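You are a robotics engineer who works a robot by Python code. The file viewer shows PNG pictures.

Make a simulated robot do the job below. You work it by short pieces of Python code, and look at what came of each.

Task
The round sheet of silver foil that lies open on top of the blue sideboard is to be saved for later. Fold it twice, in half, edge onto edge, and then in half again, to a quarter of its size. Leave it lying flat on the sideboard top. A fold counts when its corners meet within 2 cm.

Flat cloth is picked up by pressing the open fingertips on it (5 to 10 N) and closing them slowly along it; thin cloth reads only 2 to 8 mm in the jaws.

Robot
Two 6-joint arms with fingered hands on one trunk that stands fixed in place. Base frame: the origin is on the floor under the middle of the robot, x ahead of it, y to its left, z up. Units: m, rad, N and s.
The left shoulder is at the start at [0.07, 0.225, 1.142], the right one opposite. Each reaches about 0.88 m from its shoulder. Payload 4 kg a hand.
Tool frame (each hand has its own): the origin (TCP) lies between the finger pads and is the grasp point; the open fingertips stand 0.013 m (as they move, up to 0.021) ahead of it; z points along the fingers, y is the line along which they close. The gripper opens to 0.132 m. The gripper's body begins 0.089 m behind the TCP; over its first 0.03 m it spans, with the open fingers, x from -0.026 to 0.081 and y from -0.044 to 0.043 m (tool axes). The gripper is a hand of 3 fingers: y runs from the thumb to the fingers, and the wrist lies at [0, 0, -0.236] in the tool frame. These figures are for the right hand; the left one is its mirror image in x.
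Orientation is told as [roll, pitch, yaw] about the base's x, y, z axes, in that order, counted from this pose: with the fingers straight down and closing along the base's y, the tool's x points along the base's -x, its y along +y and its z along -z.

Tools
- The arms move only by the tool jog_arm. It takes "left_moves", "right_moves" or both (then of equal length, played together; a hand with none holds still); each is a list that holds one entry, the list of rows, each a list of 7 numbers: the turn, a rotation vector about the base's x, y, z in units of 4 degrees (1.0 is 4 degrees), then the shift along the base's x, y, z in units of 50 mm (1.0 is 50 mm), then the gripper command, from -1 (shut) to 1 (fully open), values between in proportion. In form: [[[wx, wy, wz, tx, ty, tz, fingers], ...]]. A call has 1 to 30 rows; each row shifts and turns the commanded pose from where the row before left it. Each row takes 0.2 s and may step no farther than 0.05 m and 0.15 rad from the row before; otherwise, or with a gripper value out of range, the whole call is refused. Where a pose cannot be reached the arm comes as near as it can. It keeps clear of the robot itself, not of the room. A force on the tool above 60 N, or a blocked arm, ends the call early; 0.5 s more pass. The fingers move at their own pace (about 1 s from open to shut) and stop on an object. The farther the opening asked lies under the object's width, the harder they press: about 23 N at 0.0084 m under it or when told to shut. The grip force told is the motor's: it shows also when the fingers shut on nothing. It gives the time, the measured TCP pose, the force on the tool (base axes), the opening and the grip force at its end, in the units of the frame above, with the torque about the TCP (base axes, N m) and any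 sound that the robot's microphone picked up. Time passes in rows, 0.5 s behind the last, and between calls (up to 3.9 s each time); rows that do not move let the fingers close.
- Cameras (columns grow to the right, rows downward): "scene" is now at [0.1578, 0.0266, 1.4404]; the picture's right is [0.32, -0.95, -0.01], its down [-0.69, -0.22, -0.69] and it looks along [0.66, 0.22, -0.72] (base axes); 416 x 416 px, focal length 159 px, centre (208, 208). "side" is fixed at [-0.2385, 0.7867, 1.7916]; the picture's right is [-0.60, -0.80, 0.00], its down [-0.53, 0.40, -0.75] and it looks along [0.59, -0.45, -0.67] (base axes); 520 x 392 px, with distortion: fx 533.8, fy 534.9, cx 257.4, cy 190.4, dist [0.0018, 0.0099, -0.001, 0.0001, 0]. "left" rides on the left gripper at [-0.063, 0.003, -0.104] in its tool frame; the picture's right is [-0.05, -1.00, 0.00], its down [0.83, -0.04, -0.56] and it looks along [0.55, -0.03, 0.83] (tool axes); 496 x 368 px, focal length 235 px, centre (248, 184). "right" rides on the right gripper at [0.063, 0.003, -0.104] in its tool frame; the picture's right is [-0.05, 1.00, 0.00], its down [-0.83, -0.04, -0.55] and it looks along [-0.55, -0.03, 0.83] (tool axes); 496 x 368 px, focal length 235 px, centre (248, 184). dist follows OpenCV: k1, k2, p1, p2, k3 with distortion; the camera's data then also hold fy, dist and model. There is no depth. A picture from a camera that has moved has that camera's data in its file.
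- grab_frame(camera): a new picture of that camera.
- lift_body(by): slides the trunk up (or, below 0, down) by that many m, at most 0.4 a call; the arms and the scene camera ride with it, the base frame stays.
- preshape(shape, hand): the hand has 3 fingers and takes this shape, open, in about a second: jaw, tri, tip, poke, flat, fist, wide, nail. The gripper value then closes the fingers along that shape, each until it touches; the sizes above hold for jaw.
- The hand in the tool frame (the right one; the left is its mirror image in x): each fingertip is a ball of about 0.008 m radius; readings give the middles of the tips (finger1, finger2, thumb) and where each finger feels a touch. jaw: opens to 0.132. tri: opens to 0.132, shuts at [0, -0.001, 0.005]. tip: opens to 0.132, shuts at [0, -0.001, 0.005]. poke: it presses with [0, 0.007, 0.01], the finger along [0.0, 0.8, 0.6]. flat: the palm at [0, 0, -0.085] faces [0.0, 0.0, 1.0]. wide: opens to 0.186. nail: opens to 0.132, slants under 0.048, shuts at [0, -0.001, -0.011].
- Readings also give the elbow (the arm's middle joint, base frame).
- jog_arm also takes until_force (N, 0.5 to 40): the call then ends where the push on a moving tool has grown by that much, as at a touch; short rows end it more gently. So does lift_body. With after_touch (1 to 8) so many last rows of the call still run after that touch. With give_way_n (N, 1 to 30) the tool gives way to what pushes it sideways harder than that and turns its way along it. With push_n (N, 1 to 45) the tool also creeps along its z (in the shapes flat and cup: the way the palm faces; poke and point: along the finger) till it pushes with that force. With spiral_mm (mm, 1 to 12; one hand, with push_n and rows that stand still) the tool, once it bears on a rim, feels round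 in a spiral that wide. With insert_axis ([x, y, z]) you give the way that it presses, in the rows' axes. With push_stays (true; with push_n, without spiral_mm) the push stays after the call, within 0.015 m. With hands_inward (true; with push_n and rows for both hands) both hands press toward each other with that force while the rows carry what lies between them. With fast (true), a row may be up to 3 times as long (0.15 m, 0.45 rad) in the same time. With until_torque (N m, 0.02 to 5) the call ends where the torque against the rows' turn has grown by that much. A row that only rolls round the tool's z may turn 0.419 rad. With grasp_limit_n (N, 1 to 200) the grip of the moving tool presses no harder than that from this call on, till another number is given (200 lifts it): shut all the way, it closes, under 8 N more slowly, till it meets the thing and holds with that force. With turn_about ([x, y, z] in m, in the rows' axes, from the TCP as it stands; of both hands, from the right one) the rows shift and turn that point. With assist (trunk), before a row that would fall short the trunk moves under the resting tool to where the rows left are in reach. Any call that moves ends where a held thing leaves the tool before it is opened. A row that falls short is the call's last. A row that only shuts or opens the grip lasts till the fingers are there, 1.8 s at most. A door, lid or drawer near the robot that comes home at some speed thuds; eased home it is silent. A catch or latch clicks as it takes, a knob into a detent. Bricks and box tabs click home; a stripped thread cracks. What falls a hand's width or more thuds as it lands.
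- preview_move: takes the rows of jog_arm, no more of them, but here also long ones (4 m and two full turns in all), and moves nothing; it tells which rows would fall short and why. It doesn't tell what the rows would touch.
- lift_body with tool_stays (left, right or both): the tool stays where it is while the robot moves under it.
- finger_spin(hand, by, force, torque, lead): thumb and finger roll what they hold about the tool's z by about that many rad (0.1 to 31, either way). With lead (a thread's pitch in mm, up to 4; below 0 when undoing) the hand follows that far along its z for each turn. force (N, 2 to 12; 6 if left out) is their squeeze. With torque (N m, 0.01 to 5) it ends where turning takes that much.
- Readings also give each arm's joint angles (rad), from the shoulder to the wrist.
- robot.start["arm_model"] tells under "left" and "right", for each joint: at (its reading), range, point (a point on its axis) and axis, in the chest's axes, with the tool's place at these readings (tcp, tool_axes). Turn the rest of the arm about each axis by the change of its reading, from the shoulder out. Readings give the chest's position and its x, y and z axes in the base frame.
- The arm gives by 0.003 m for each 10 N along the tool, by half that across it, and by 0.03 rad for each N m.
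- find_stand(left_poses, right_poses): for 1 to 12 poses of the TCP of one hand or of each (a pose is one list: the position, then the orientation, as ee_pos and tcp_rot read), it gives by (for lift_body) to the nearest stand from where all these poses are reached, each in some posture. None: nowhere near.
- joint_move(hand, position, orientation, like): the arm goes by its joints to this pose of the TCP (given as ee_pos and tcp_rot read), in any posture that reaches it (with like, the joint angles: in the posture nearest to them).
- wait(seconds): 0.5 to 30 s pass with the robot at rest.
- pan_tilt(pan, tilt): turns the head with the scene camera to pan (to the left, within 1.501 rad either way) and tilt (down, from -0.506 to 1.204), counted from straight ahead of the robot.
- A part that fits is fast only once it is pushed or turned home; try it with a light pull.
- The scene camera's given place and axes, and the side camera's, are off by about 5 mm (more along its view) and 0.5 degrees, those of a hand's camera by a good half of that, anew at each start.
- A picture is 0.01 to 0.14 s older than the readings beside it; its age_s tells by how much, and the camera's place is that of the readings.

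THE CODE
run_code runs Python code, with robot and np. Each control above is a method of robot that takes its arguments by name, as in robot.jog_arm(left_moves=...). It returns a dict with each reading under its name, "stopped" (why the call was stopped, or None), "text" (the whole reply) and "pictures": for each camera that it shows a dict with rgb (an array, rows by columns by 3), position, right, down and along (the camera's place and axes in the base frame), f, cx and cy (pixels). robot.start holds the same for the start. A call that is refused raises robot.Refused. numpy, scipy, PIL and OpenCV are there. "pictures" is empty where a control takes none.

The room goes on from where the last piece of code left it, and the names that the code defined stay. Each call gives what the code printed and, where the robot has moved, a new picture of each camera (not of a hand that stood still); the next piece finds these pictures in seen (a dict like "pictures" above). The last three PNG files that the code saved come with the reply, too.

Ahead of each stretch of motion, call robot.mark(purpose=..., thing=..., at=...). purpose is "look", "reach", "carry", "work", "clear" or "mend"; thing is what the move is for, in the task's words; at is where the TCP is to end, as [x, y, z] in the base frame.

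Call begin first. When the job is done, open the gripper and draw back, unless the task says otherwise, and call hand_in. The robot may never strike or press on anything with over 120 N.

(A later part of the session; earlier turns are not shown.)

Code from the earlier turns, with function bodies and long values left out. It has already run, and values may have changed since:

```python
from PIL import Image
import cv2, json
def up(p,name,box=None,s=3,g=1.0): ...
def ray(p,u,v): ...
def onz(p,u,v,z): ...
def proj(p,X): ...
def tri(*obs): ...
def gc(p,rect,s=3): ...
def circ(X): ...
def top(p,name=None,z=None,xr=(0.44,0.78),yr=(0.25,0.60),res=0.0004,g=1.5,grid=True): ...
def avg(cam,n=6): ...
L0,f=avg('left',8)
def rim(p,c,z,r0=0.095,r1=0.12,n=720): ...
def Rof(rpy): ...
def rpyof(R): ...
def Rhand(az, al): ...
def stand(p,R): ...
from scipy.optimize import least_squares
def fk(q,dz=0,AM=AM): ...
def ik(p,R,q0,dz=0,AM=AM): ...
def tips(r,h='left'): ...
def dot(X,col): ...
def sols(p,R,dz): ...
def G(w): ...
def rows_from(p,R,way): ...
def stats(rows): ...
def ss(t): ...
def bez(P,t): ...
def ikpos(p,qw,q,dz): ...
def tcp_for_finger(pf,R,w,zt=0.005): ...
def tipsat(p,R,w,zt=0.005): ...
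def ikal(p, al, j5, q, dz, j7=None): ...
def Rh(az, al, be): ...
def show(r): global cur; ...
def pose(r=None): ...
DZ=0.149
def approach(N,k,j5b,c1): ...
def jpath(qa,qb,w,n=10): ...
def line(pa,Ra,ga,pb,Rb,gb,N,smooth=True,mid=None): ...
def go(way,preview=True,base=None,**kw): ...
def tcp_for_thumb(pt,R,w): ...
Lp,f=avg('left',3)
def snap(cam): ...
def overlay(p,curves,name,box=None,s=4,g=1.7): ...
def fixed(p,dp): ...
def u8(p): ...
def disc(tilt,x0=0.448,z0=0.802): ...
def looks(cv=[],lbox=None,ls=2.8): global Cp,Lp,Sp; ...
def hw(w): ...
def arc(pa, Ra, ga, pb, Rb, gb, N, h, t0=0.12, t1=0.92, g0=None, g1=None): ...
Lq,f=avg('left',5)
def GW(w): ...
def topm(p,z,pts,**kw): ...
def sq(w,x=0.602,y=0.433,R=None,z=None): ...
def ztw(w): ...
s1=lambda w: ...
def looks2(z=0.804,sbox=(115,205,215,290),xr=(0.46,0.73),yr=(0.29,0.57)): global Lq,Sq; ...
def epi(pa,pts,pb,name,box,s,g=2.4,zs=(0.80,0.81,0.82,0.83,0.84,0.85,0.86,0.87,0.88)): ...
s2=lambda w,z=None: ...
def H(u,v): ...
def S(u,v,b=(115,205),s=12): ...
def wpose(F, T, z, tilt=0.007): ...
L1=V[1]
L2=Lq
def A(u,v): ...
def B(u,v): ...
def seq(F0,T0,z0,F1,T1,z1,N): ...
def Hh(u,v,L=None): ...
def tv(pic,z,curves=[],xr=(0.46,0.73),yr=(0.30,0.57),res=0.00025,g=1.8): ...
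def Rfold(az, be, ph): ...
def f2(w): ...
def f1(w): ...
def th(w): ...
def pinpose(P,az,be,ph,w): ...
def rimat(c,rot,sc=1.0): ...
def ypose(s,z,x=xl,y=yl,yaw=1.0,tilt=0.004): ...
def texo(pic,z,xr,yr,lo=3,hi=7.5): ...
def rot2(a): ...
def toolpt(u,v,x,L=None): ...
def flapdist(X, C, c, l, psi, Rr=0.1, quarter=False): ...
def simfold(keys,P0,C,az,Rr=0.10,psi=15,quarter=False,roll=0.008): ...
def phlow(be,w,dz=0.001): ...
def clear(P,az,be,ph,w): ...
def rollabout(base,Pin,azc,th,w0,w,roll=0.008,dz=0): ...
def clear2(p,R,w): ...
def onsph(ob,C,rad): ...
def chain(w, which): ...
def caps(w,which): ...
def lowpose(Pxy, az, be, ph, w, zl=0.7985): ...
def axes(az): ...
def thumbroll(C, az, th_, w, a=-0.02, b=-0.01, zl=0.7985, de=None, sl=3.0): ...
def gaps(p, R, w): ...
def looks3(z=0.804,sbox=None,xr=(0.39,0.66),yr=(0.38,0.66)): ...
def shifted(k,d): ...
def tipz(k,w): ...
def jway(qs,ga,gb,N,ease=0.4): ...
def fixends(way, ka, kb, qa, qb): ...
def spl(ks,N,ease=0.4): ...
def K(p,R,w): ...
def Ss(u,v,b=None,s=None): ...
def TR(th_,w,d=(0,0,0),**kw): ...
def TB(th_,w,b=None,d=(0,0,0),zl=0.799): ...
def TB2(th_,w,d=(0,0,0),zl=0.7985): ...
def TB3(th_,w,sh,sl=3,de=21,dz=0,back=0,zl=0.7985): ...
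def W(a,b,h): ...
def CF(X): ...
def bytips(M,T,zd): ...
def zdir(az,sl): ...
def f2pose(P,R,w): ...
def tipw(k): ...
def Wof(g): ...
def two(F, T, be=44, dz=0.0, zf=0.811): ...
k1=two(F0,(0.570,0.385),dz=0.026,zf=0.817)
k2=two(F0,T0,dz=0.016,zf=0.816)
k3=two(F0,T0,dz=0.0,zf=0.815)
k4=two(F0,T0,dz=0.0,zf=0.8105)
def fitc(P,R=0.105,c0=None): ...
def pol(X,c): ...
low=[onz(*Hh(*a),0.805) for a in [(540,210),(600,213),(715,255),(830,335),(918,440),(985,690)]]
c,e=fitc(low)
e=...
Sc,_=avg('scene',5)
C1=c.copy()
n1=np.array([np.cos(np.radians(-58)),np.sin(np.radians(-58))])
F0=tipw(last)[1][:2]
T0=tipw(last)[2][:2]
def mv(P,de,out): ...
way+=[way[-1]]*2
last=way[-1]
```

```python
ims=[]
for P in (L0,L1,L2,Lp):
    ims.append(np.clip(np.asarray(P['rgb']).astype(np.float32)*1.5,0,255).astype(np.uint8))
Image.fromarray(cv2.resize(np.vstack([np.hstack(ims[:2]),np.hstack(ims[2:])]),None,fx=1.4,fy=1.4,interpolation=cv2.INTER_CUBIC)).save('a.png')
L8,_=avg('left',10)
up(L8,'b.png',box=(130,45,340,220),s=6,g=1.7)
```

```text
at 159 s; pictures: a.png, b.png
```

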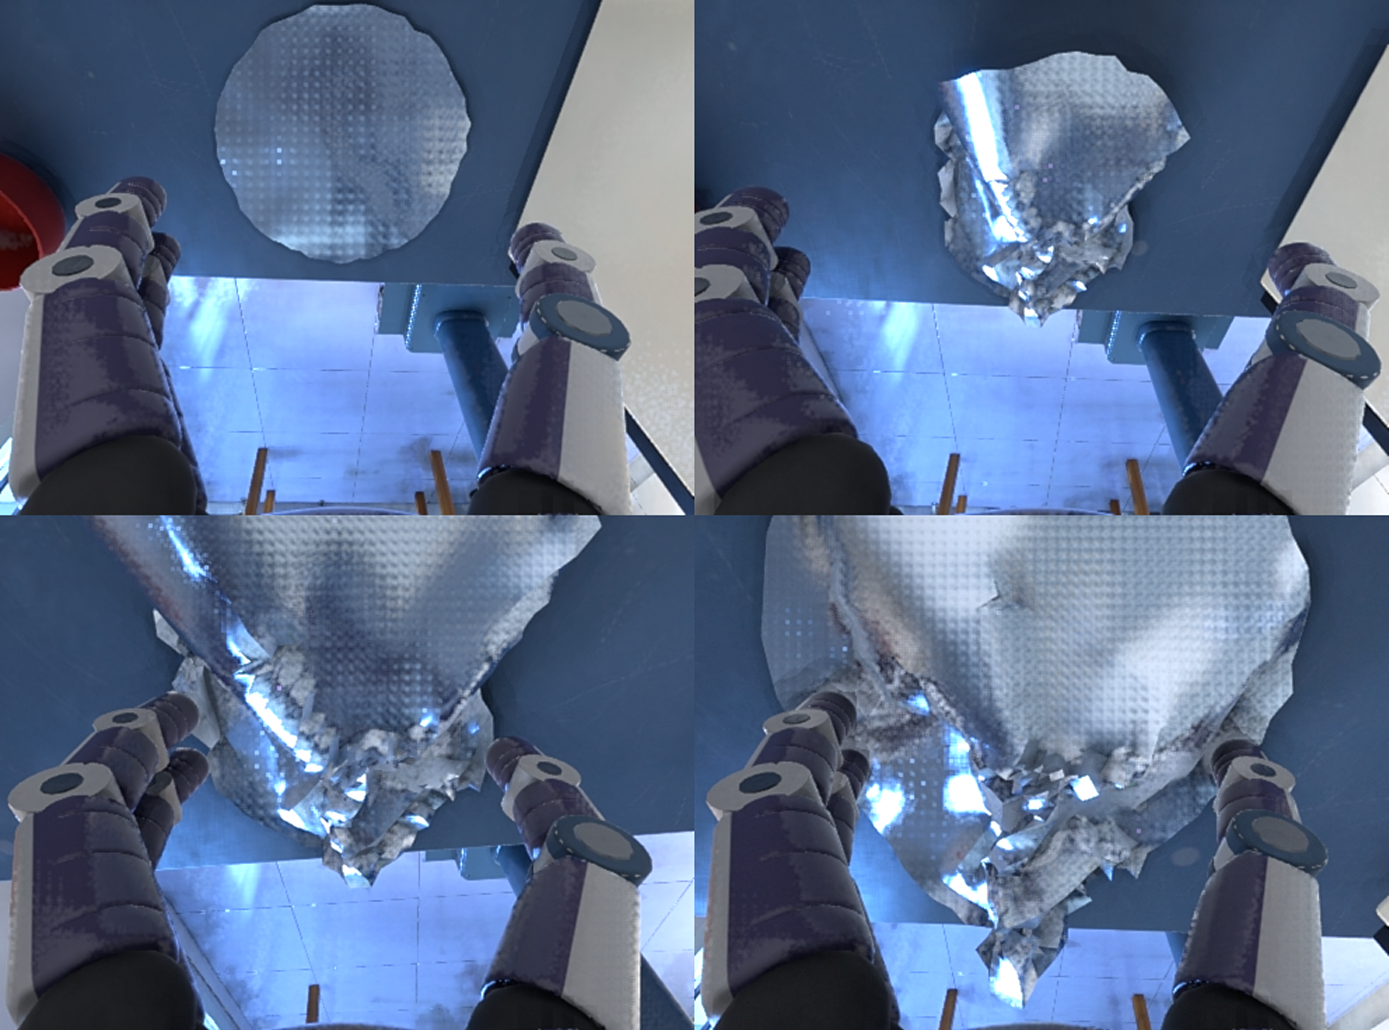

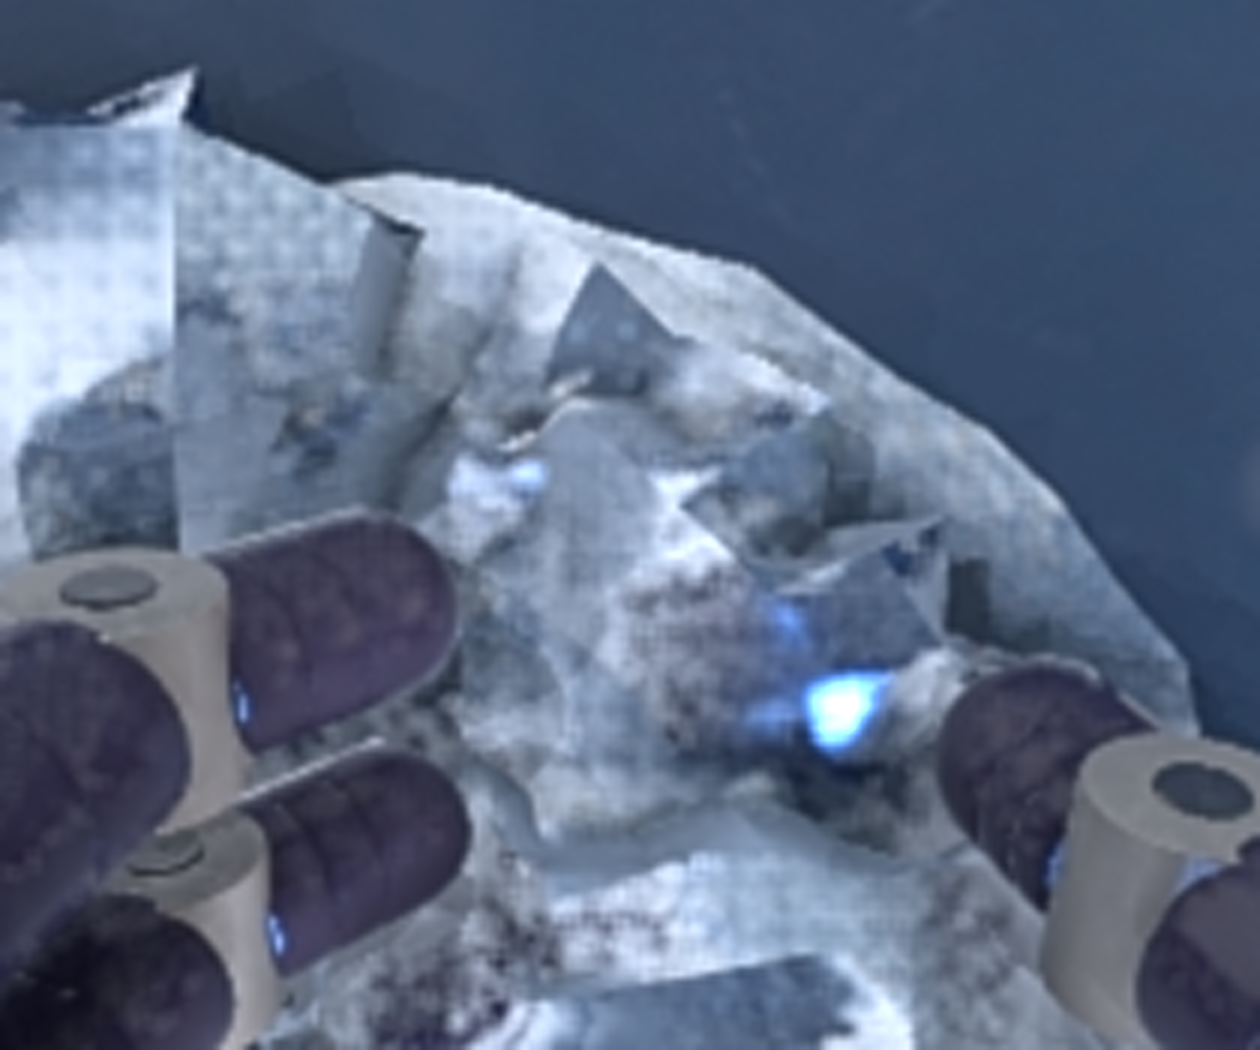

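```python
from scipy.ndimage import map_coordinates,gaussian_filter1d
im=np.asarray(L0['rgb']).astype(float);ch_=im[...,0]
c0=onz(L0,343/1.4,133/1.4,0.804)[:2]
for it in range(3):
    A=np.radians(np.arange(0,360,0.25));Rr=np.arange(0.085,0.125,0.0001)
    X=np.stack([c0[0]+np.outer(np.cos(A),Rr),c0[1]+np.outer(np.sin(A),Rr),np.full((len(A),len(Rr)),0.804)],-1).reshape(-1,3)
    uv=proj(L0,X);V=map_coordinates(ch_,[uv[:,1],uv[:,0]],order=3,mode='nearest').reshape(len(A),-1)
    D=-gaussian_filter1d(gaussian_filter1d(V,1.5,axis=0,mode='wrap'),6,axis=1,order=1)
    D[:,:100]=0;rr=Rr[D.argmax(1)]
    P=c0+np.c_[np.cos(A),np.sin(A)]*rr[:,None];s=least_squares(lambda x:np.linalg.norm(P-x[:2],axis=1)-x[2],[*c0,0.105],loss='soft_l1',f_scale=0.001).x;c0=s[:2]
print(s)
img=np.full((1000,1440,3),255,np.uint8)
for half in range(2):
    y0=250+500*half
    for a in range(0,181,10):
        cv2.line(img,(a*8,y0-200),(a*8,y0+200),(220,220,220));cv2.putText(img,str(a+180*half),(a*8+2,y0+220),0,0.45,(0,0,0))
    pts=np.c_[np.arange(720)*2,y0-(rr[720*half:720*half+720]-s[2])*60000].astype(np.int32);cv2.polylines(img,[pts],False,(200,0,0),1,cv2.LINE_AA)
    cv2.line(img,(0,y0),(1440,y0),(150,150,150))
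Image.fromarray(img).save('a.png')
top(L0,'b.png',z=0.804,xr=(c0[0]-0.115,c0[0]+0.115),yr=(c0[1]-0.115,c0[1]+0.115),res=0.0002,g=1.8,grid=False)
```

```text
[0.60484612 0.42416715 0.10506776]
at 159 s; pictures: a.png, b.png
```

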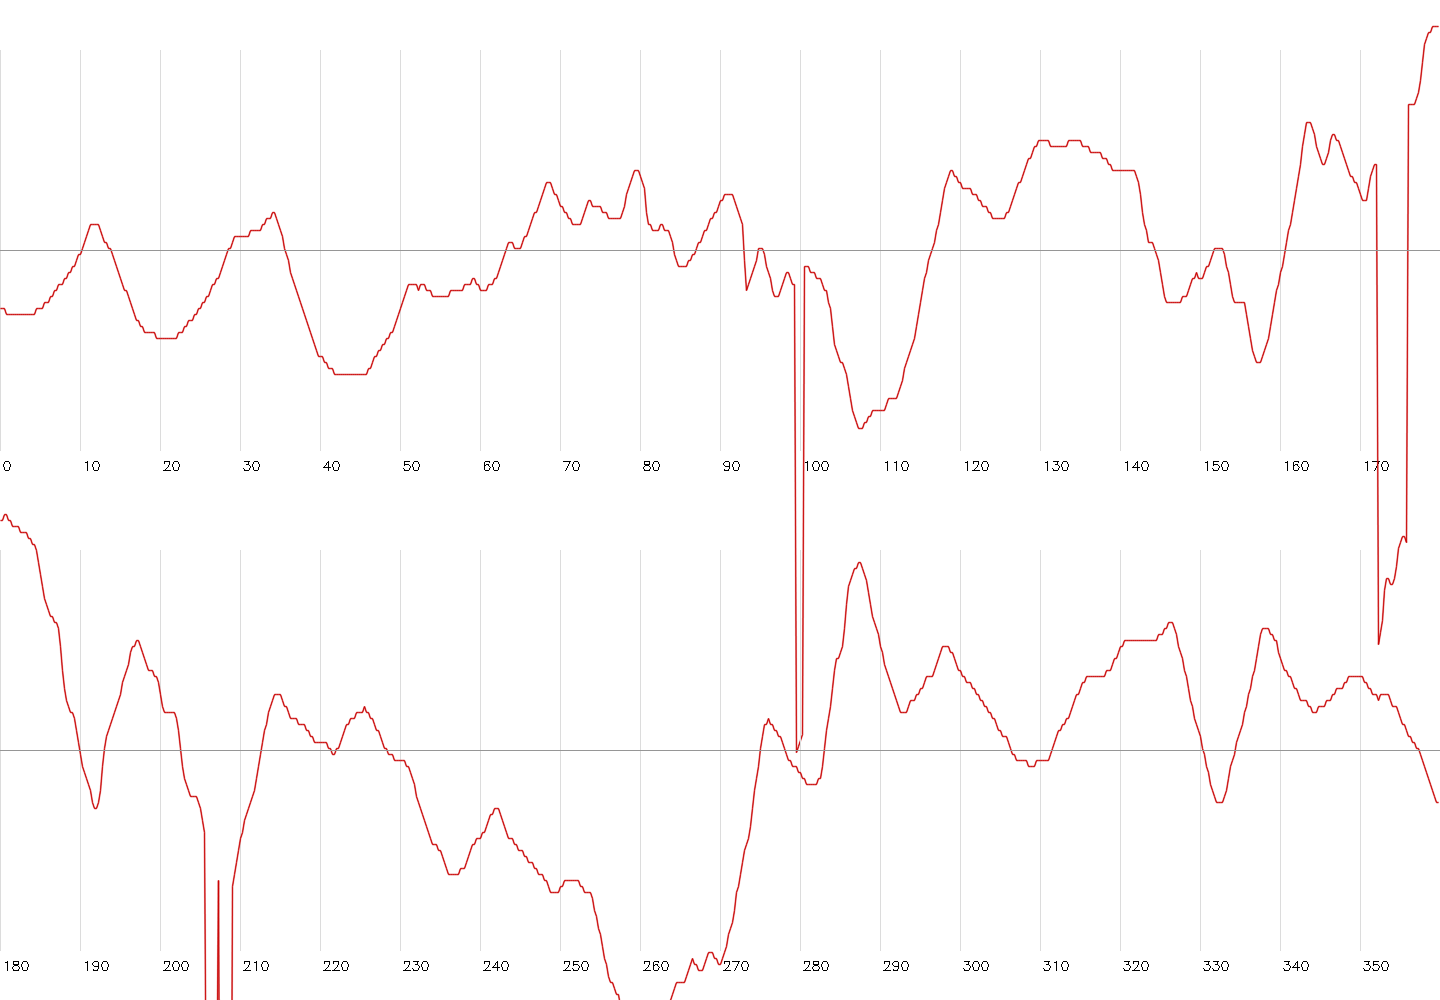

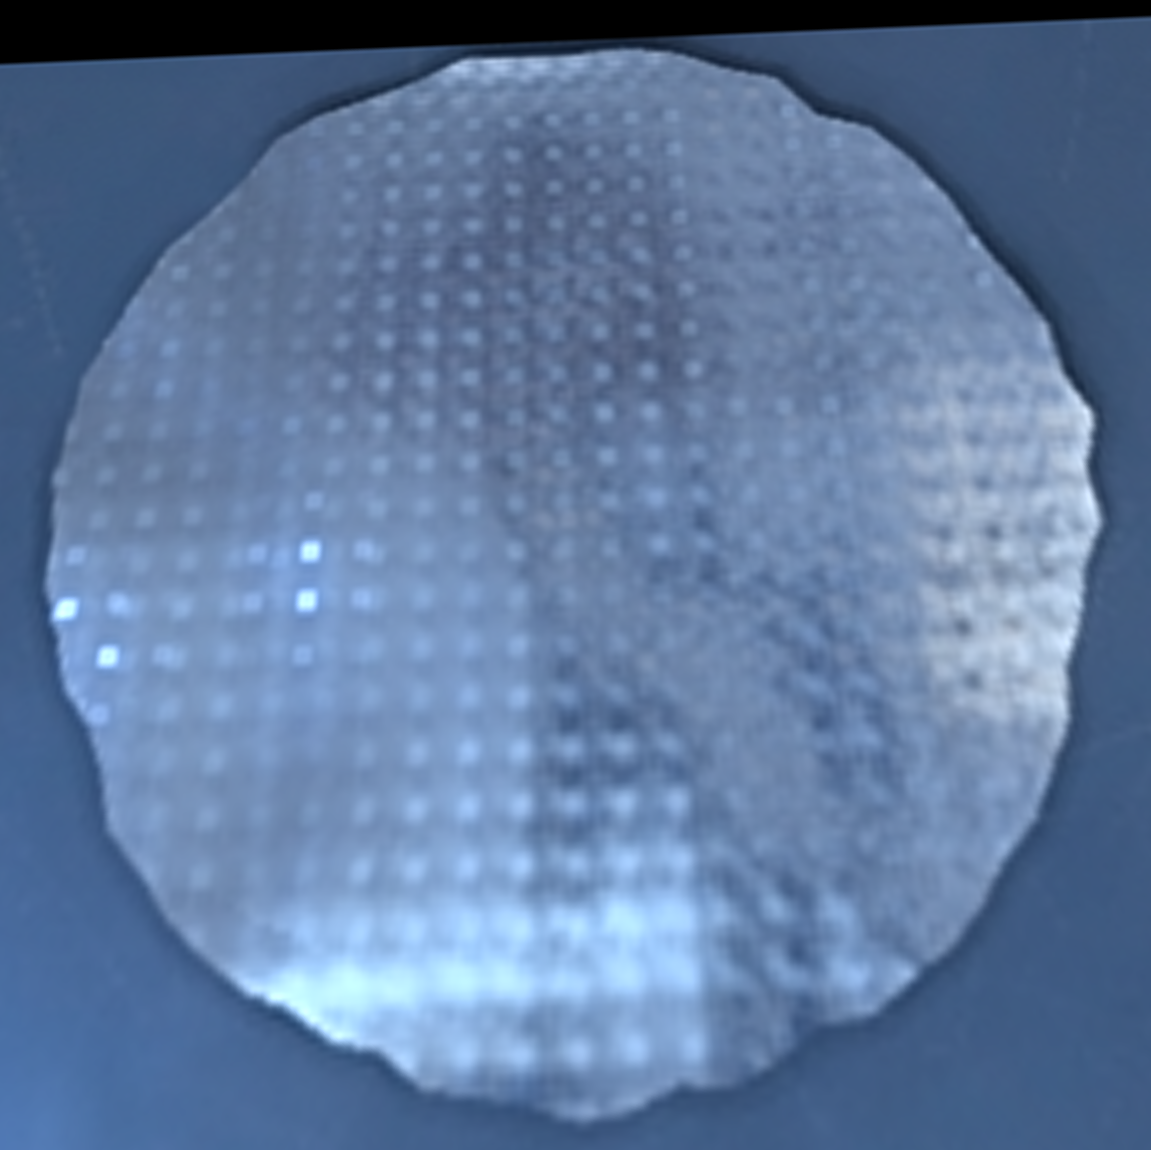

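```python
low=[onz(*Hh(*a),0.805) for a in [(555,207),(600,213),(715,250),(828,328),(918,437)]]
C1,e=fitc(low);print(C1,e)
F0=tipw(last)[1][:2];T0=tipw(last)[2][:2]
C2=np.array([0.520,0.490]);DE=84
way=[]
for s in np.linspace(0,1,18)[1:]:
    t=0.6*s+0.4*ss(s);c=C1+(C2-C1)*t
    way.append(two(c+rot2(DE*t)@(F0-C1),c+rot2(DE*t)@(T0-C1),zf=0.8092,dz=0.0005))
print(two.s)
q=np.array(cur['left_joint angles'])
for k in way[::2]:
    q,e=ik(k[0],k[1],q,DZ);print(k[0].round(3),q.round(2),round(e,4),gaps(k[0],k[1],Wof(k[2])))
rows=rows_from(*last[:2],way);print(stats(rows),robot.preview_move(left_moves=[rows])['text'][:60])
```

```text
[0.54623132 0.48102287] [ 0.     -0.      0.0001 -0.0002  0.0001]
[ 4.64842139e+01 -8.27824929e+00  4.17641150e-02]
[0.55  0.421 0.817] [ 1.74  0.81  0.    1.51 -1.41  0.64  1.56] 0.0 ([0.018, 0.002, 0.041, 0.058, 0.11, 0.091], 0.122)
[0.556 0.423 0.817] [ 1.75  0.78  0.    1.57 -1.14  0.63  1.44] 0.0 ([0.018, 0.002, 0.041, 0.056, 0.11, 0.091], 0.121)
[0.563 0.428 0.817] [ 1.75  0.73  0.    1.63 -0.82  0.66  1.33] 0.0 ([0.018, 0.002, 0.041, 0.056, 0.11, 0.091], 0.122)
[0.57  0.435 0.817] [ 1.75  0.65  0.    1.66 -0.51  0.7   1.27] 0.0 ([0.018, 0.002, 0.041, 0.056, 0.11, 0.09], 0.12)
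[0.575 0.444 0.817] [ 1.74  0.57  0.    1.67 -0.21  0.73  1.26] 0.0 ([0.018, 0.002, 0.041, 0.056, 0.11, 0.089], 0.111)
[0.579 0.455 0.817] [1.73 0.48 0.   1.65 0.07 0.73 1.27] 0.0 ([0.018, 0.002, 0.041, 0.056, 0.11, 0.088], 0.092)
[0.581 0.466 0.817] [1.72 0.41 0.   1.61 0.34 0.71 1.25] 0.0 ([0.018, 0.002, 0.041, 0.056, 0.11, 0.088], 0.068)
[0.581 0.476 0.817] [1.71 0.37 0.   1.55 0.58 0.69 1.21] 0.0 ([0.018, 0.002, 0.041, 0.056, 0.11, 0.088], 0.05)
[0.58  0.485 0.817] [1.7  0.34 0.   1.5  0.78 0.67 1.16] 0.0 ([0.018, 0.002, 0.041, 0.056, 0.11, 0.088], 0.039)
n 17 max turn 0.103 max step 0.0058 every row is in reach
left fingertips at the last pose, as n
at 159 s; pictures: scene, side
```

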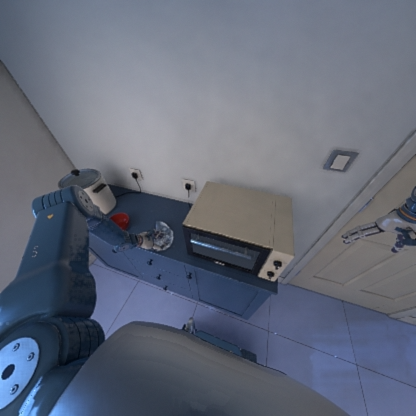

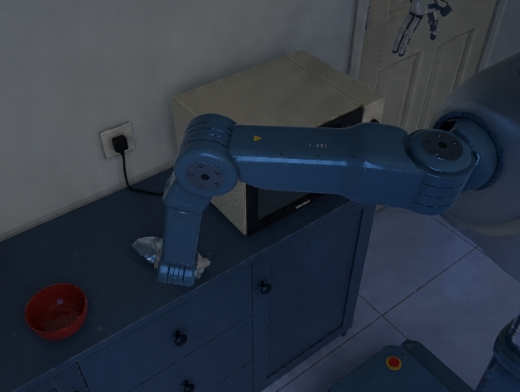

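```python
robot.mark(purpose='carry',thing='silver foil (turn it on the top)',at=[round(float(x),3) for x in way[-1][0]])
r=go(way,base=last[:2]);last=way[-1]
SB=(85,205,215,320)
looks3(xr=(0.42,0.69),yr=(0.35,0.62))
```

```text
stopped: None
time 163.1; ee_pos [0.5799, 0.4851, 0.8181]; tcp_rot [0.202, -0.759, 0.669]; wrist_force [1.3, -0.8, 1.6]; torque [-0.03, -0.03, 0.0]; width 0.0361; grasp_force 0.1; fingertips [[-0.012, 0.0242, 0.0051], [0.0126, 0.0231, 0.0046], [-0.0001, -0.028, 0.0043]]; joint angles [1.7, 0.339, 0.0, 1.503, 0.775, 0.672, 1.155]; chest position [0.025, -0.0001, 1.292]
tips [[0.5715, 0.51, 0.8263], [0.5581, 0.4979, 0.8095], [0.6017, 0.4685, 0.811]]
  > left_touch: [-, [0.0164, 0.0227, 0.0138], [0.0051, -0.0312, 0.0143]]
  > left joints allow a turn about the tool's z of: [4.014, -1.92]
at 163 s; pictures: scene, left, side, a.png, b.png, c.png
```

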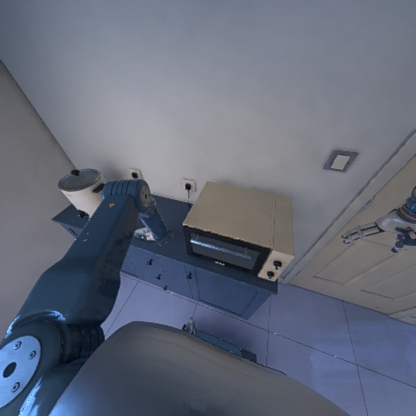

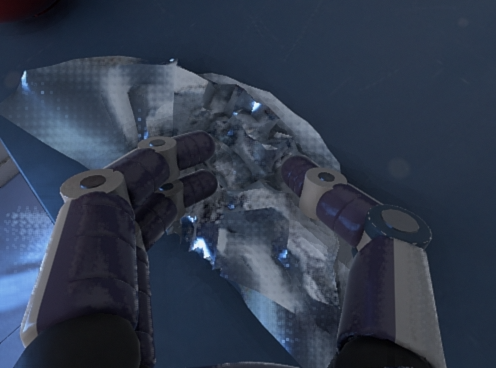

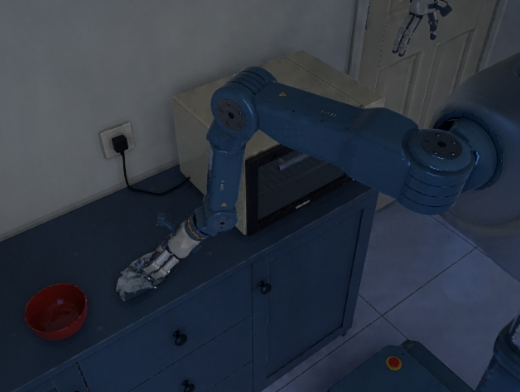

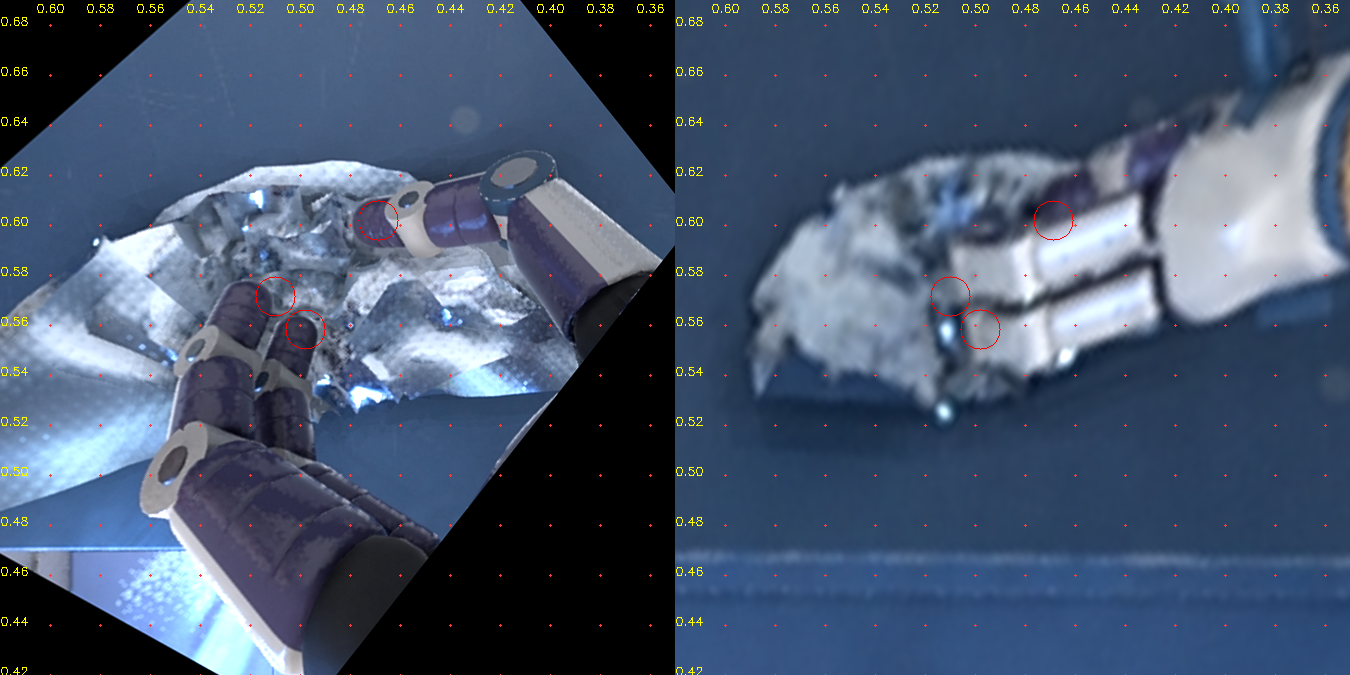

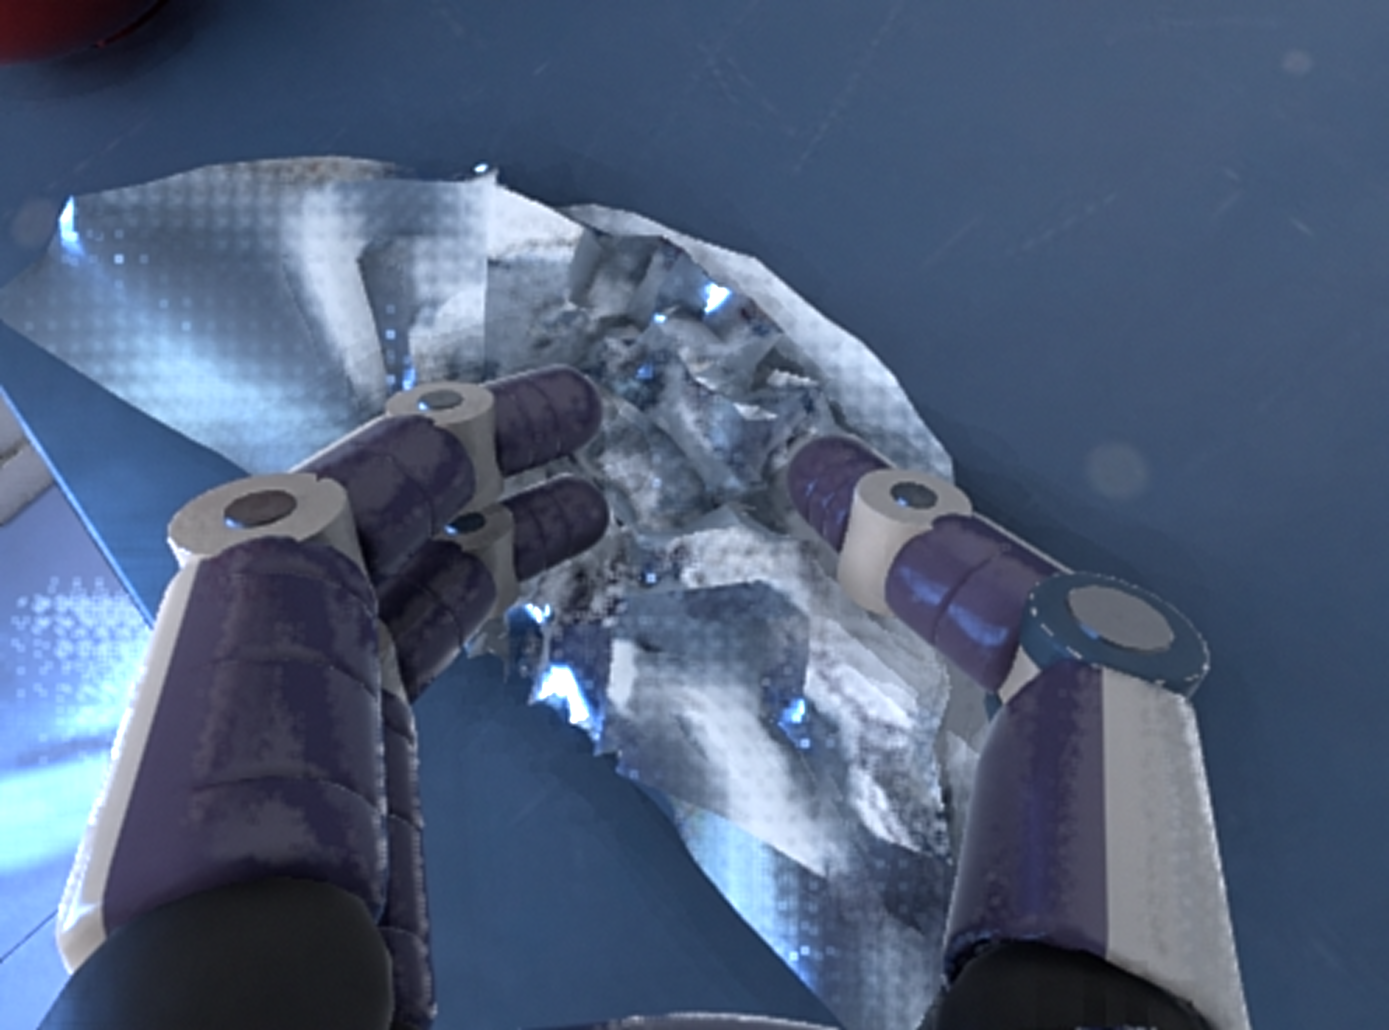

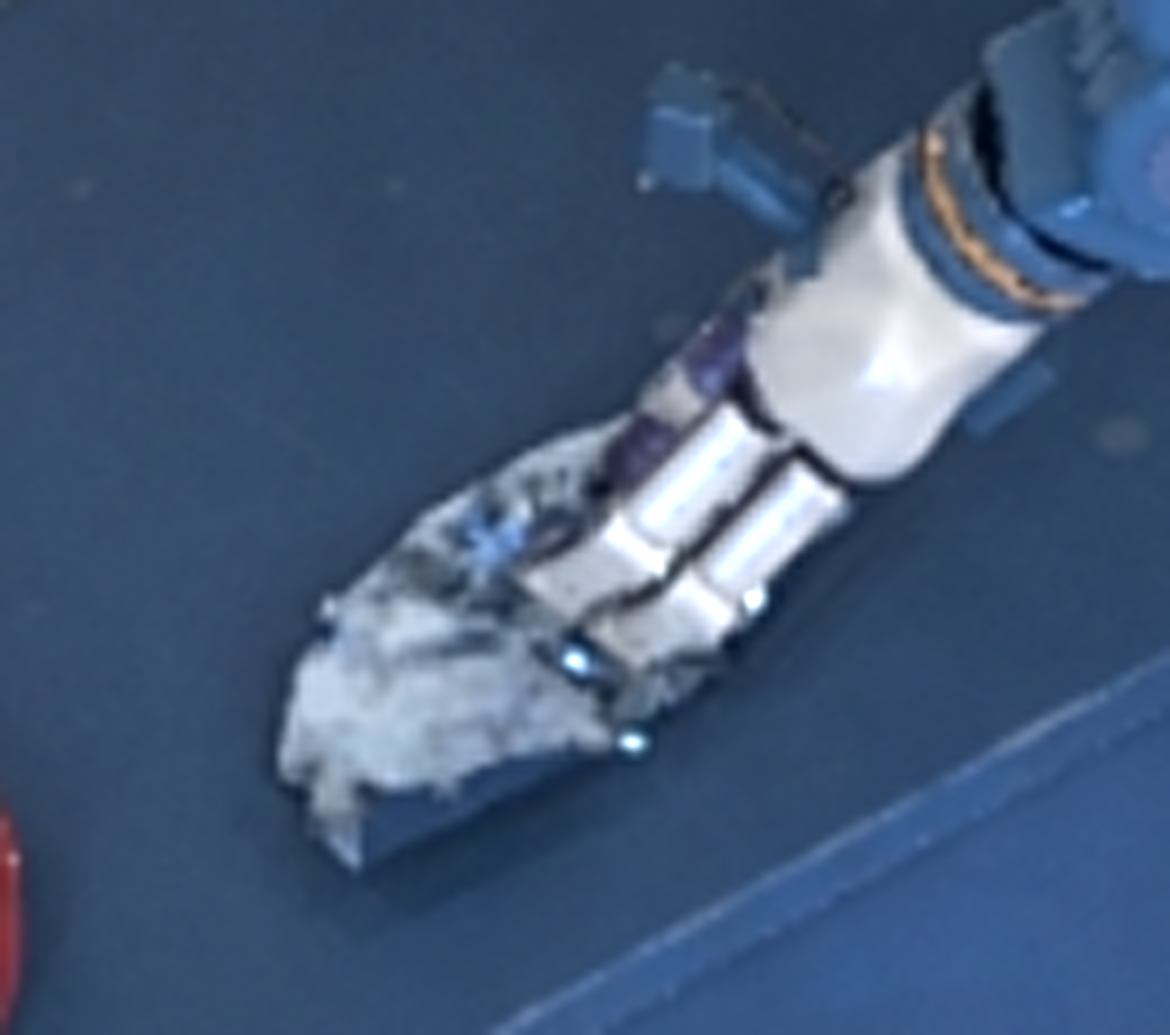

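```python
low=[onz(*Hh(*a),0.805) for a in [(590,204),(635,214),(752,258),(862,342),(950,455)]]
C2,e=fitc(low,c0=[0.52,0.49]);print(C2,e,[pol(x,C2) for x in low])
for nm,a,b in [('163',(494,168),(326,605)),('far1',(70,197),(300,775)),('far1b',(70,197),(320,800)),('far2',(0,292),(358,868)),('far2b',(0,292),(358,800))]:
    X,e=tri(Hh(*a),Ss(*b));print(nm,X.round(4),np.round(e,4),pol(X,C2))
for nm,a in [('cr0',(470,655)),('cr1',(530,703)),('cr2',(618,773)),('cr3',(690,850)),('cr4',(840,1020)),('l1',(250,472)),('l2',(110,400)),('l3',(0,320))]:
    print(nm,[(onz(*Hh(*a),z).round(3).tolist(),pol(onz(*Hh(*a),z),C2)) for z in (0.81,0.825,0.84)])
```

```text
[0.52107241 0.49109874] [ 0.0004 -0.0002 -0.0002 -0.0004  0.0004] [(0.1054, 36.7), (0.1048, 30.7), (0.1048, 14.7), (0.1046, -2.2), (0.1054, -18.5)]
163 [0.5926 0.5596 0.8266] [0.0017 0.0017] (0.099, 43.8)
far1 [0.531  0.5932 0.8467] [0.0017 0.0017] (0.1026, 84.4)
far1b [0.5277 0.5936 0.8435] [0.0019 0.0019] (0.1027, 86.3)
far2 [0.5059 0.5942 0.8393] [0.0009 0.0009] (0.1042, 98.4)
far2b [0.5134 0.5852 0.8485] [0.0026 0.0026] (0.0944, 94.7)
cr0 [([0.524, 0.491, 0.81], (0.0026, 6.8)), ([0.529, 0.487, 0.825], (0.009, -26.5)), ([0.535, 0.483, 0.84], (0.0158, -31.7))]
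cr1 [([0.527, 0.476, 0.81], (0.016, -67.6)), ([0.532, 0.474, 0.825], (0.0206, -57.3)), ([0.537, 0.471, 0.84], (0.0256, -50.9))]
cr2 [([0.532, 0.455, 0.81], (0.0374, -72.8)), ([0.537, 0.455, 0.825], (0.039, -66.6)), ([0.541, 0.455, 0.84], (0.041, -60.9))]
cr3 [([0.534, 0.437, 0.81], (0.0558, -76.9)), ([0.538, 0.439, 0.825], (0.0548, -72.1)), ([0.542, 0.441, 0.84], (0.0543, -67.1))]
cr4 [([0.536, 0.4, 0.81], (0.0918, -80.8)), ([0.54, 0.407, 0.825], (0.0862, -77.5)), ([0.544, 0.413, 0.84], (0.081, -73.7))]
l1 [([0.51, 0.555, 0.81], (0.0648, 99.8)), ([0.517, 0.543, 0.825], (0.0522, 94.3)), ([0.524, 0.531, 0.84], (0.0403, 85.6))]
l2 [([0.494, 0.593, 0.81], (0.1052, 104.8)), ([0.503, 0.577, 0.825], (0.0873, 101.8)), ([0.512, 0.56, 0.84], (0.0697, 97.4))]
l3 [([0.484, 0.631, 0.81], (0.1447, 105.0)), ([0.494, 0.61, 0.825], (0.122, 102.9)), ([0.504, 0.589, 0.84], (0.0996, 99.9))]
at 163 s; pictures: none, as the robot has not moved
```

```python
AZ=101.5
def Q(s,d,C=None,az=None):
    C=C2 if C is None else C;a=np.radians(AZ if az is None else az);return C+s*np.array([np.cos(a),np.sin(a)])+d*np.array([np.sin(a),-np.cos(a)])
def SD(X,C=None,az=None):
    C=C2 if C is None else C;a=np.radians(AZ if az is None else az);v=np.array(X[:2])-C
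    return np.round([v@[np.cos(a),np.sin(a)],v@[np.sin(a),-np.cos(a)],X[2] if len(X)>2 else 0],4)
F0=tipw(last)[1][:2];T0=tipw(last)[2][:2];print(SD(F0),SD(T0))
ka=two(F0-0.002*np.array([1,0]),T0-0.003*np.array([1,0]),zf=0.828,dz=0.006)
kb=two(Q(0.012,0.020),Q(-0.034,0.045),zf=0.848,dz=0.008)
kc=two(Q(0.026,0.008),Q(-0.030,0.010),zf=0.848,dz=0.0);print(two.s)
way=spl([last,ka,kb,kc],9)
robot.mark(purpose='reach',thing='first fold of the silver foil',at=[round(float(x),3) for x in way[-1][0]])
print(stats(rows_from(*last[:2],way)))
r=go(way,base=last[:2]);last=way[-1]
looks3(xr=(0.42,0.69),yr=(0.35,0.62))
```

```text
[0.0036 0.0354 0.    ] [-0.0406  0.076   0.    ]
[ 5.40211194 -9.39522223  0.03772659]
n 9 max turn 0.132 max step 0.0159
stopped: None
time 165.9; ee_pos [0.5311, 0.4915, 0.8563]; tcp_rot [0.229, -0.753, -0.066]; wrist_force [-0.5, 0.4, -0.3]; torque [-0.02, 0.01, -0.01]; width 0.0367; grasp_force 0.1; fingertips [[-0.0122, 0.0265, 0.005], [0.0113, 0.0263, 0.0044], [-0.0001, -0.028, 0.0043]]; joint angles [1.95, 0.935, 0.0, 1.81, -0.335, 0.661, 0.935]; chest position [0.0248, 0.0004, 1.292]
tips [[0.541, 0.5178, 0.8655], [0.5235, 0.5187, 0.8498], [0.5366, 0.4648, 0.8487]]
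  > left joints allow a turn about the tool's z of: [4.014, -1.92]
at 166 s; pictures: scene, left, side, a.png, b.png, c.png
```

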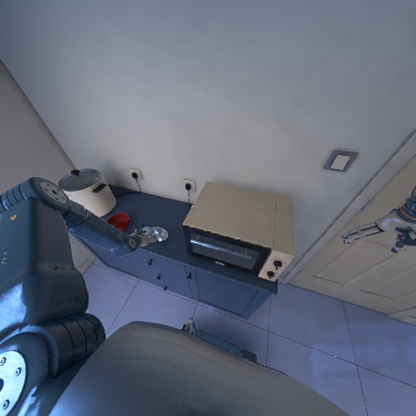

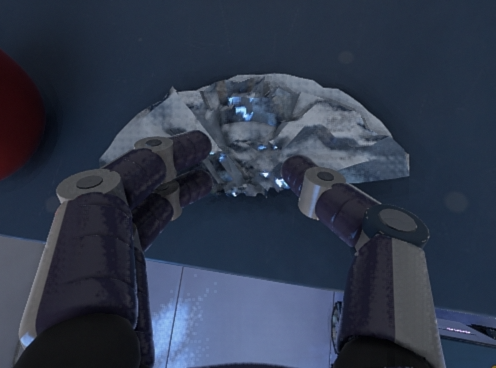

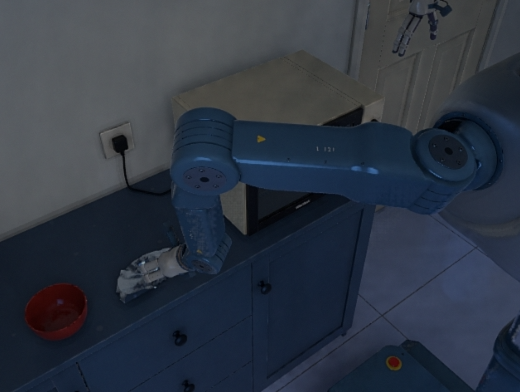

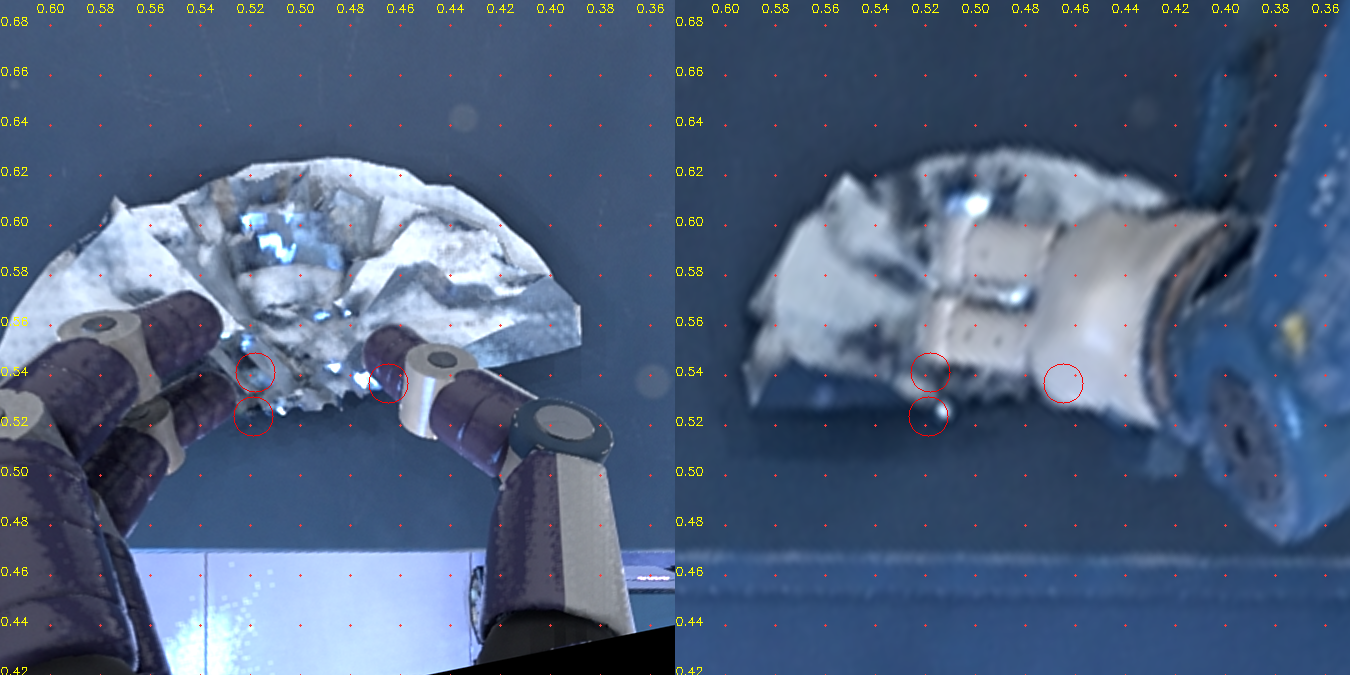

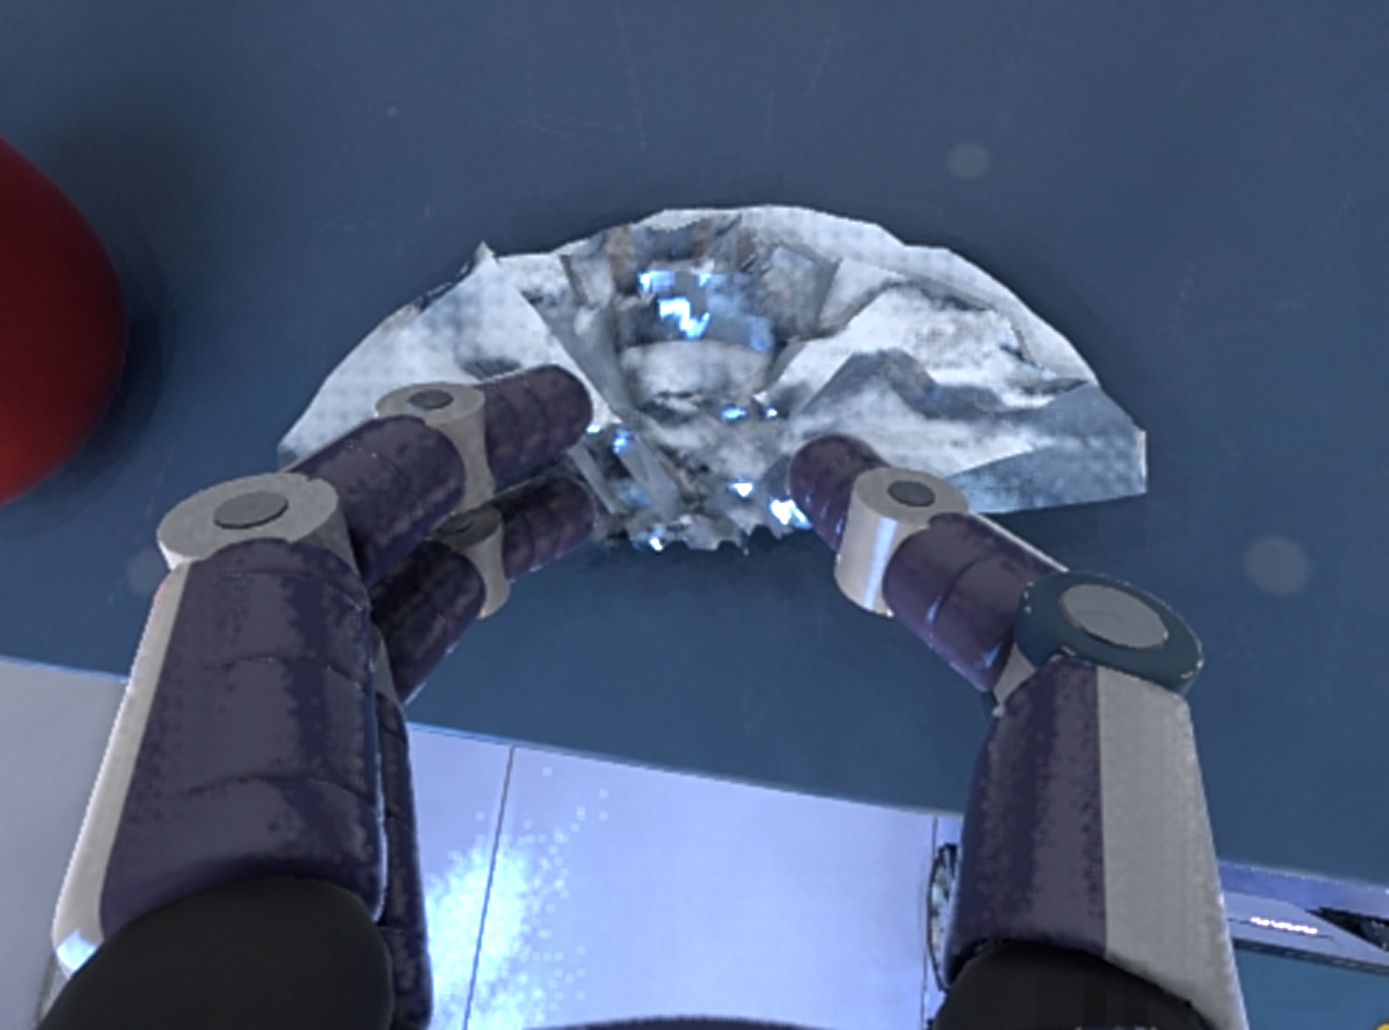

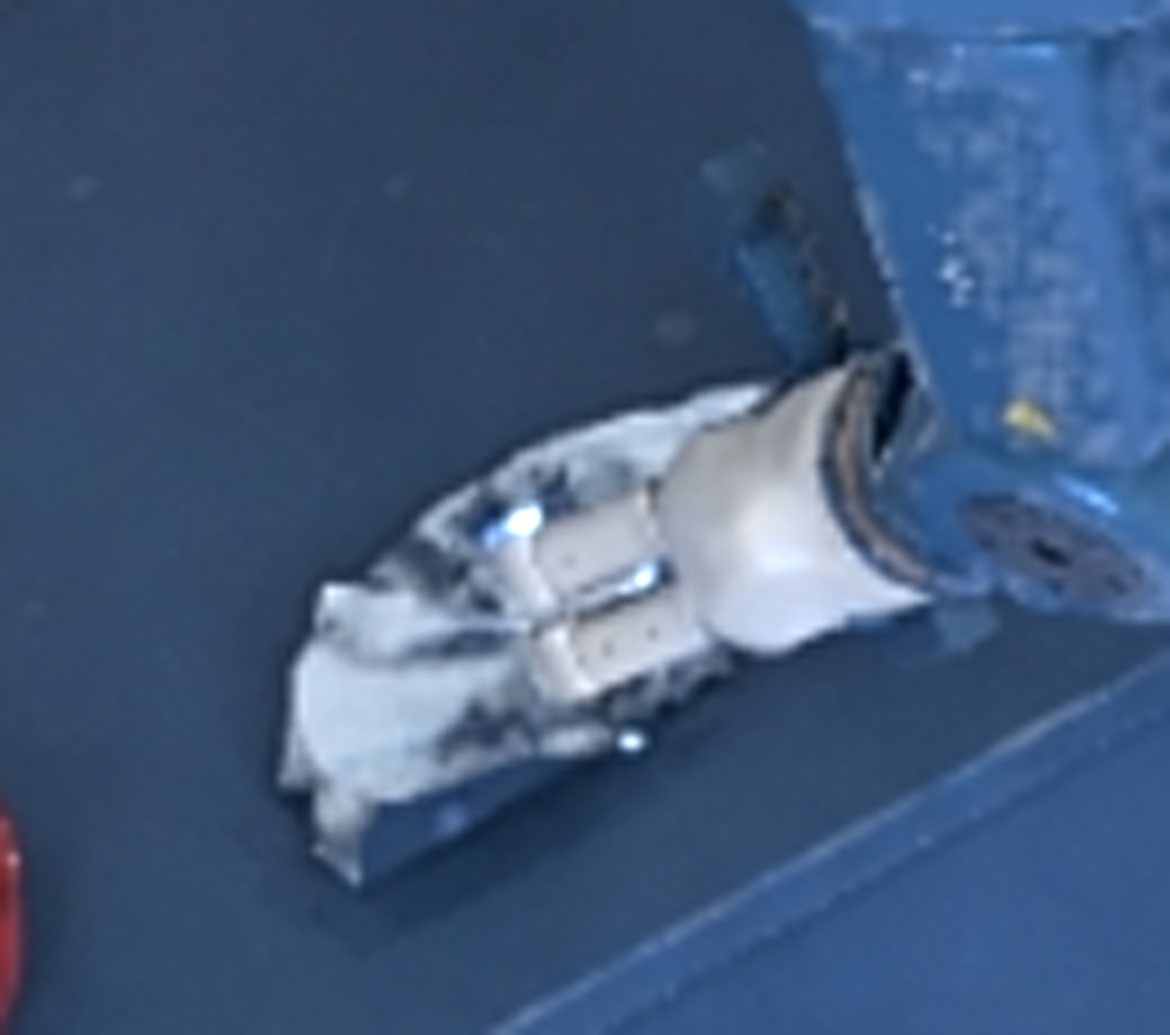

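```python
def press(Fs,Ts,zf=0.808,zs=(0.834,0.821,0.812),dz=0.0005,hold=1,be=44):
    return [two(Fs,Ts,be=be,zf=z,dz=dz) for z in list(zs)+[zf]*(1+hold)]
A1,B1=Q(0.026,0.011),Q(-0.028,0.012)
A2,B2=Q(0.052,0.011),Q(-0.054,0.012)
way=press(A1,B1)
way+=[two(A1,B1,zf=0.822),two(0.8*A1+0.2*A2,0.8*B1+0.2*B2,zf=0.836),two(0.3*A1+0.7*A2,0.3*B1+0.7*B2,zf=0.844),two(A2,B2,zf=0.845),two(A2,B2,zf=0.842)]
way+=press(A2,B2,hold=2)
robot.mark(purpose='work',thing='crease the first fold of the silver foil',at=[round(float(x),3) for x in way[-1][0]])
print(stats(rows_from(*last[:2],way)))
r=go(way,base=last[:2]);last=way[-1]
looks3(xr=(0.42,0.69),yr=(0.35,0.62))
```

```text
n 16 max turn 0.052 max step 0.0140
stopped: None
time 169.2; ee_pos [0.5335, 0.4924, 0.8179]; tcp_rot [0.108, -0.766, 0.061]; wrist_force [0.3, 1.1, 3.5]; torque [-0.18, -0.07, -0.02]; width 0.0874; grasp_force 0.0; fingertips [[-0.0123, 0.0518, 0.0052], [0.0118, 0.0512, 0.0065], [0.0004, -0.0529, 0.0039]]; joint angles [1.773, 0.817, 0.0, 1.679, -0.476, 0.689, 1.302]; chest position [0.0244, 0.0001, 1.2921]
tips [[0.5389, 0.5449, 0.8267], [0.5225, 0.5434, 0.809], [0.543, 0.4407, 0.8107]]
  > left_mean force: [-0.35, 0.63, 2.7]
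  > left_touch: [-, -, [0.0055, -0.06, 0.0129]]
  > left joints allow a turn about the tool's z of: [4.363, -1.571]
at 169 s; pictures: scene, left, side, a.png, b.png, c.png
```

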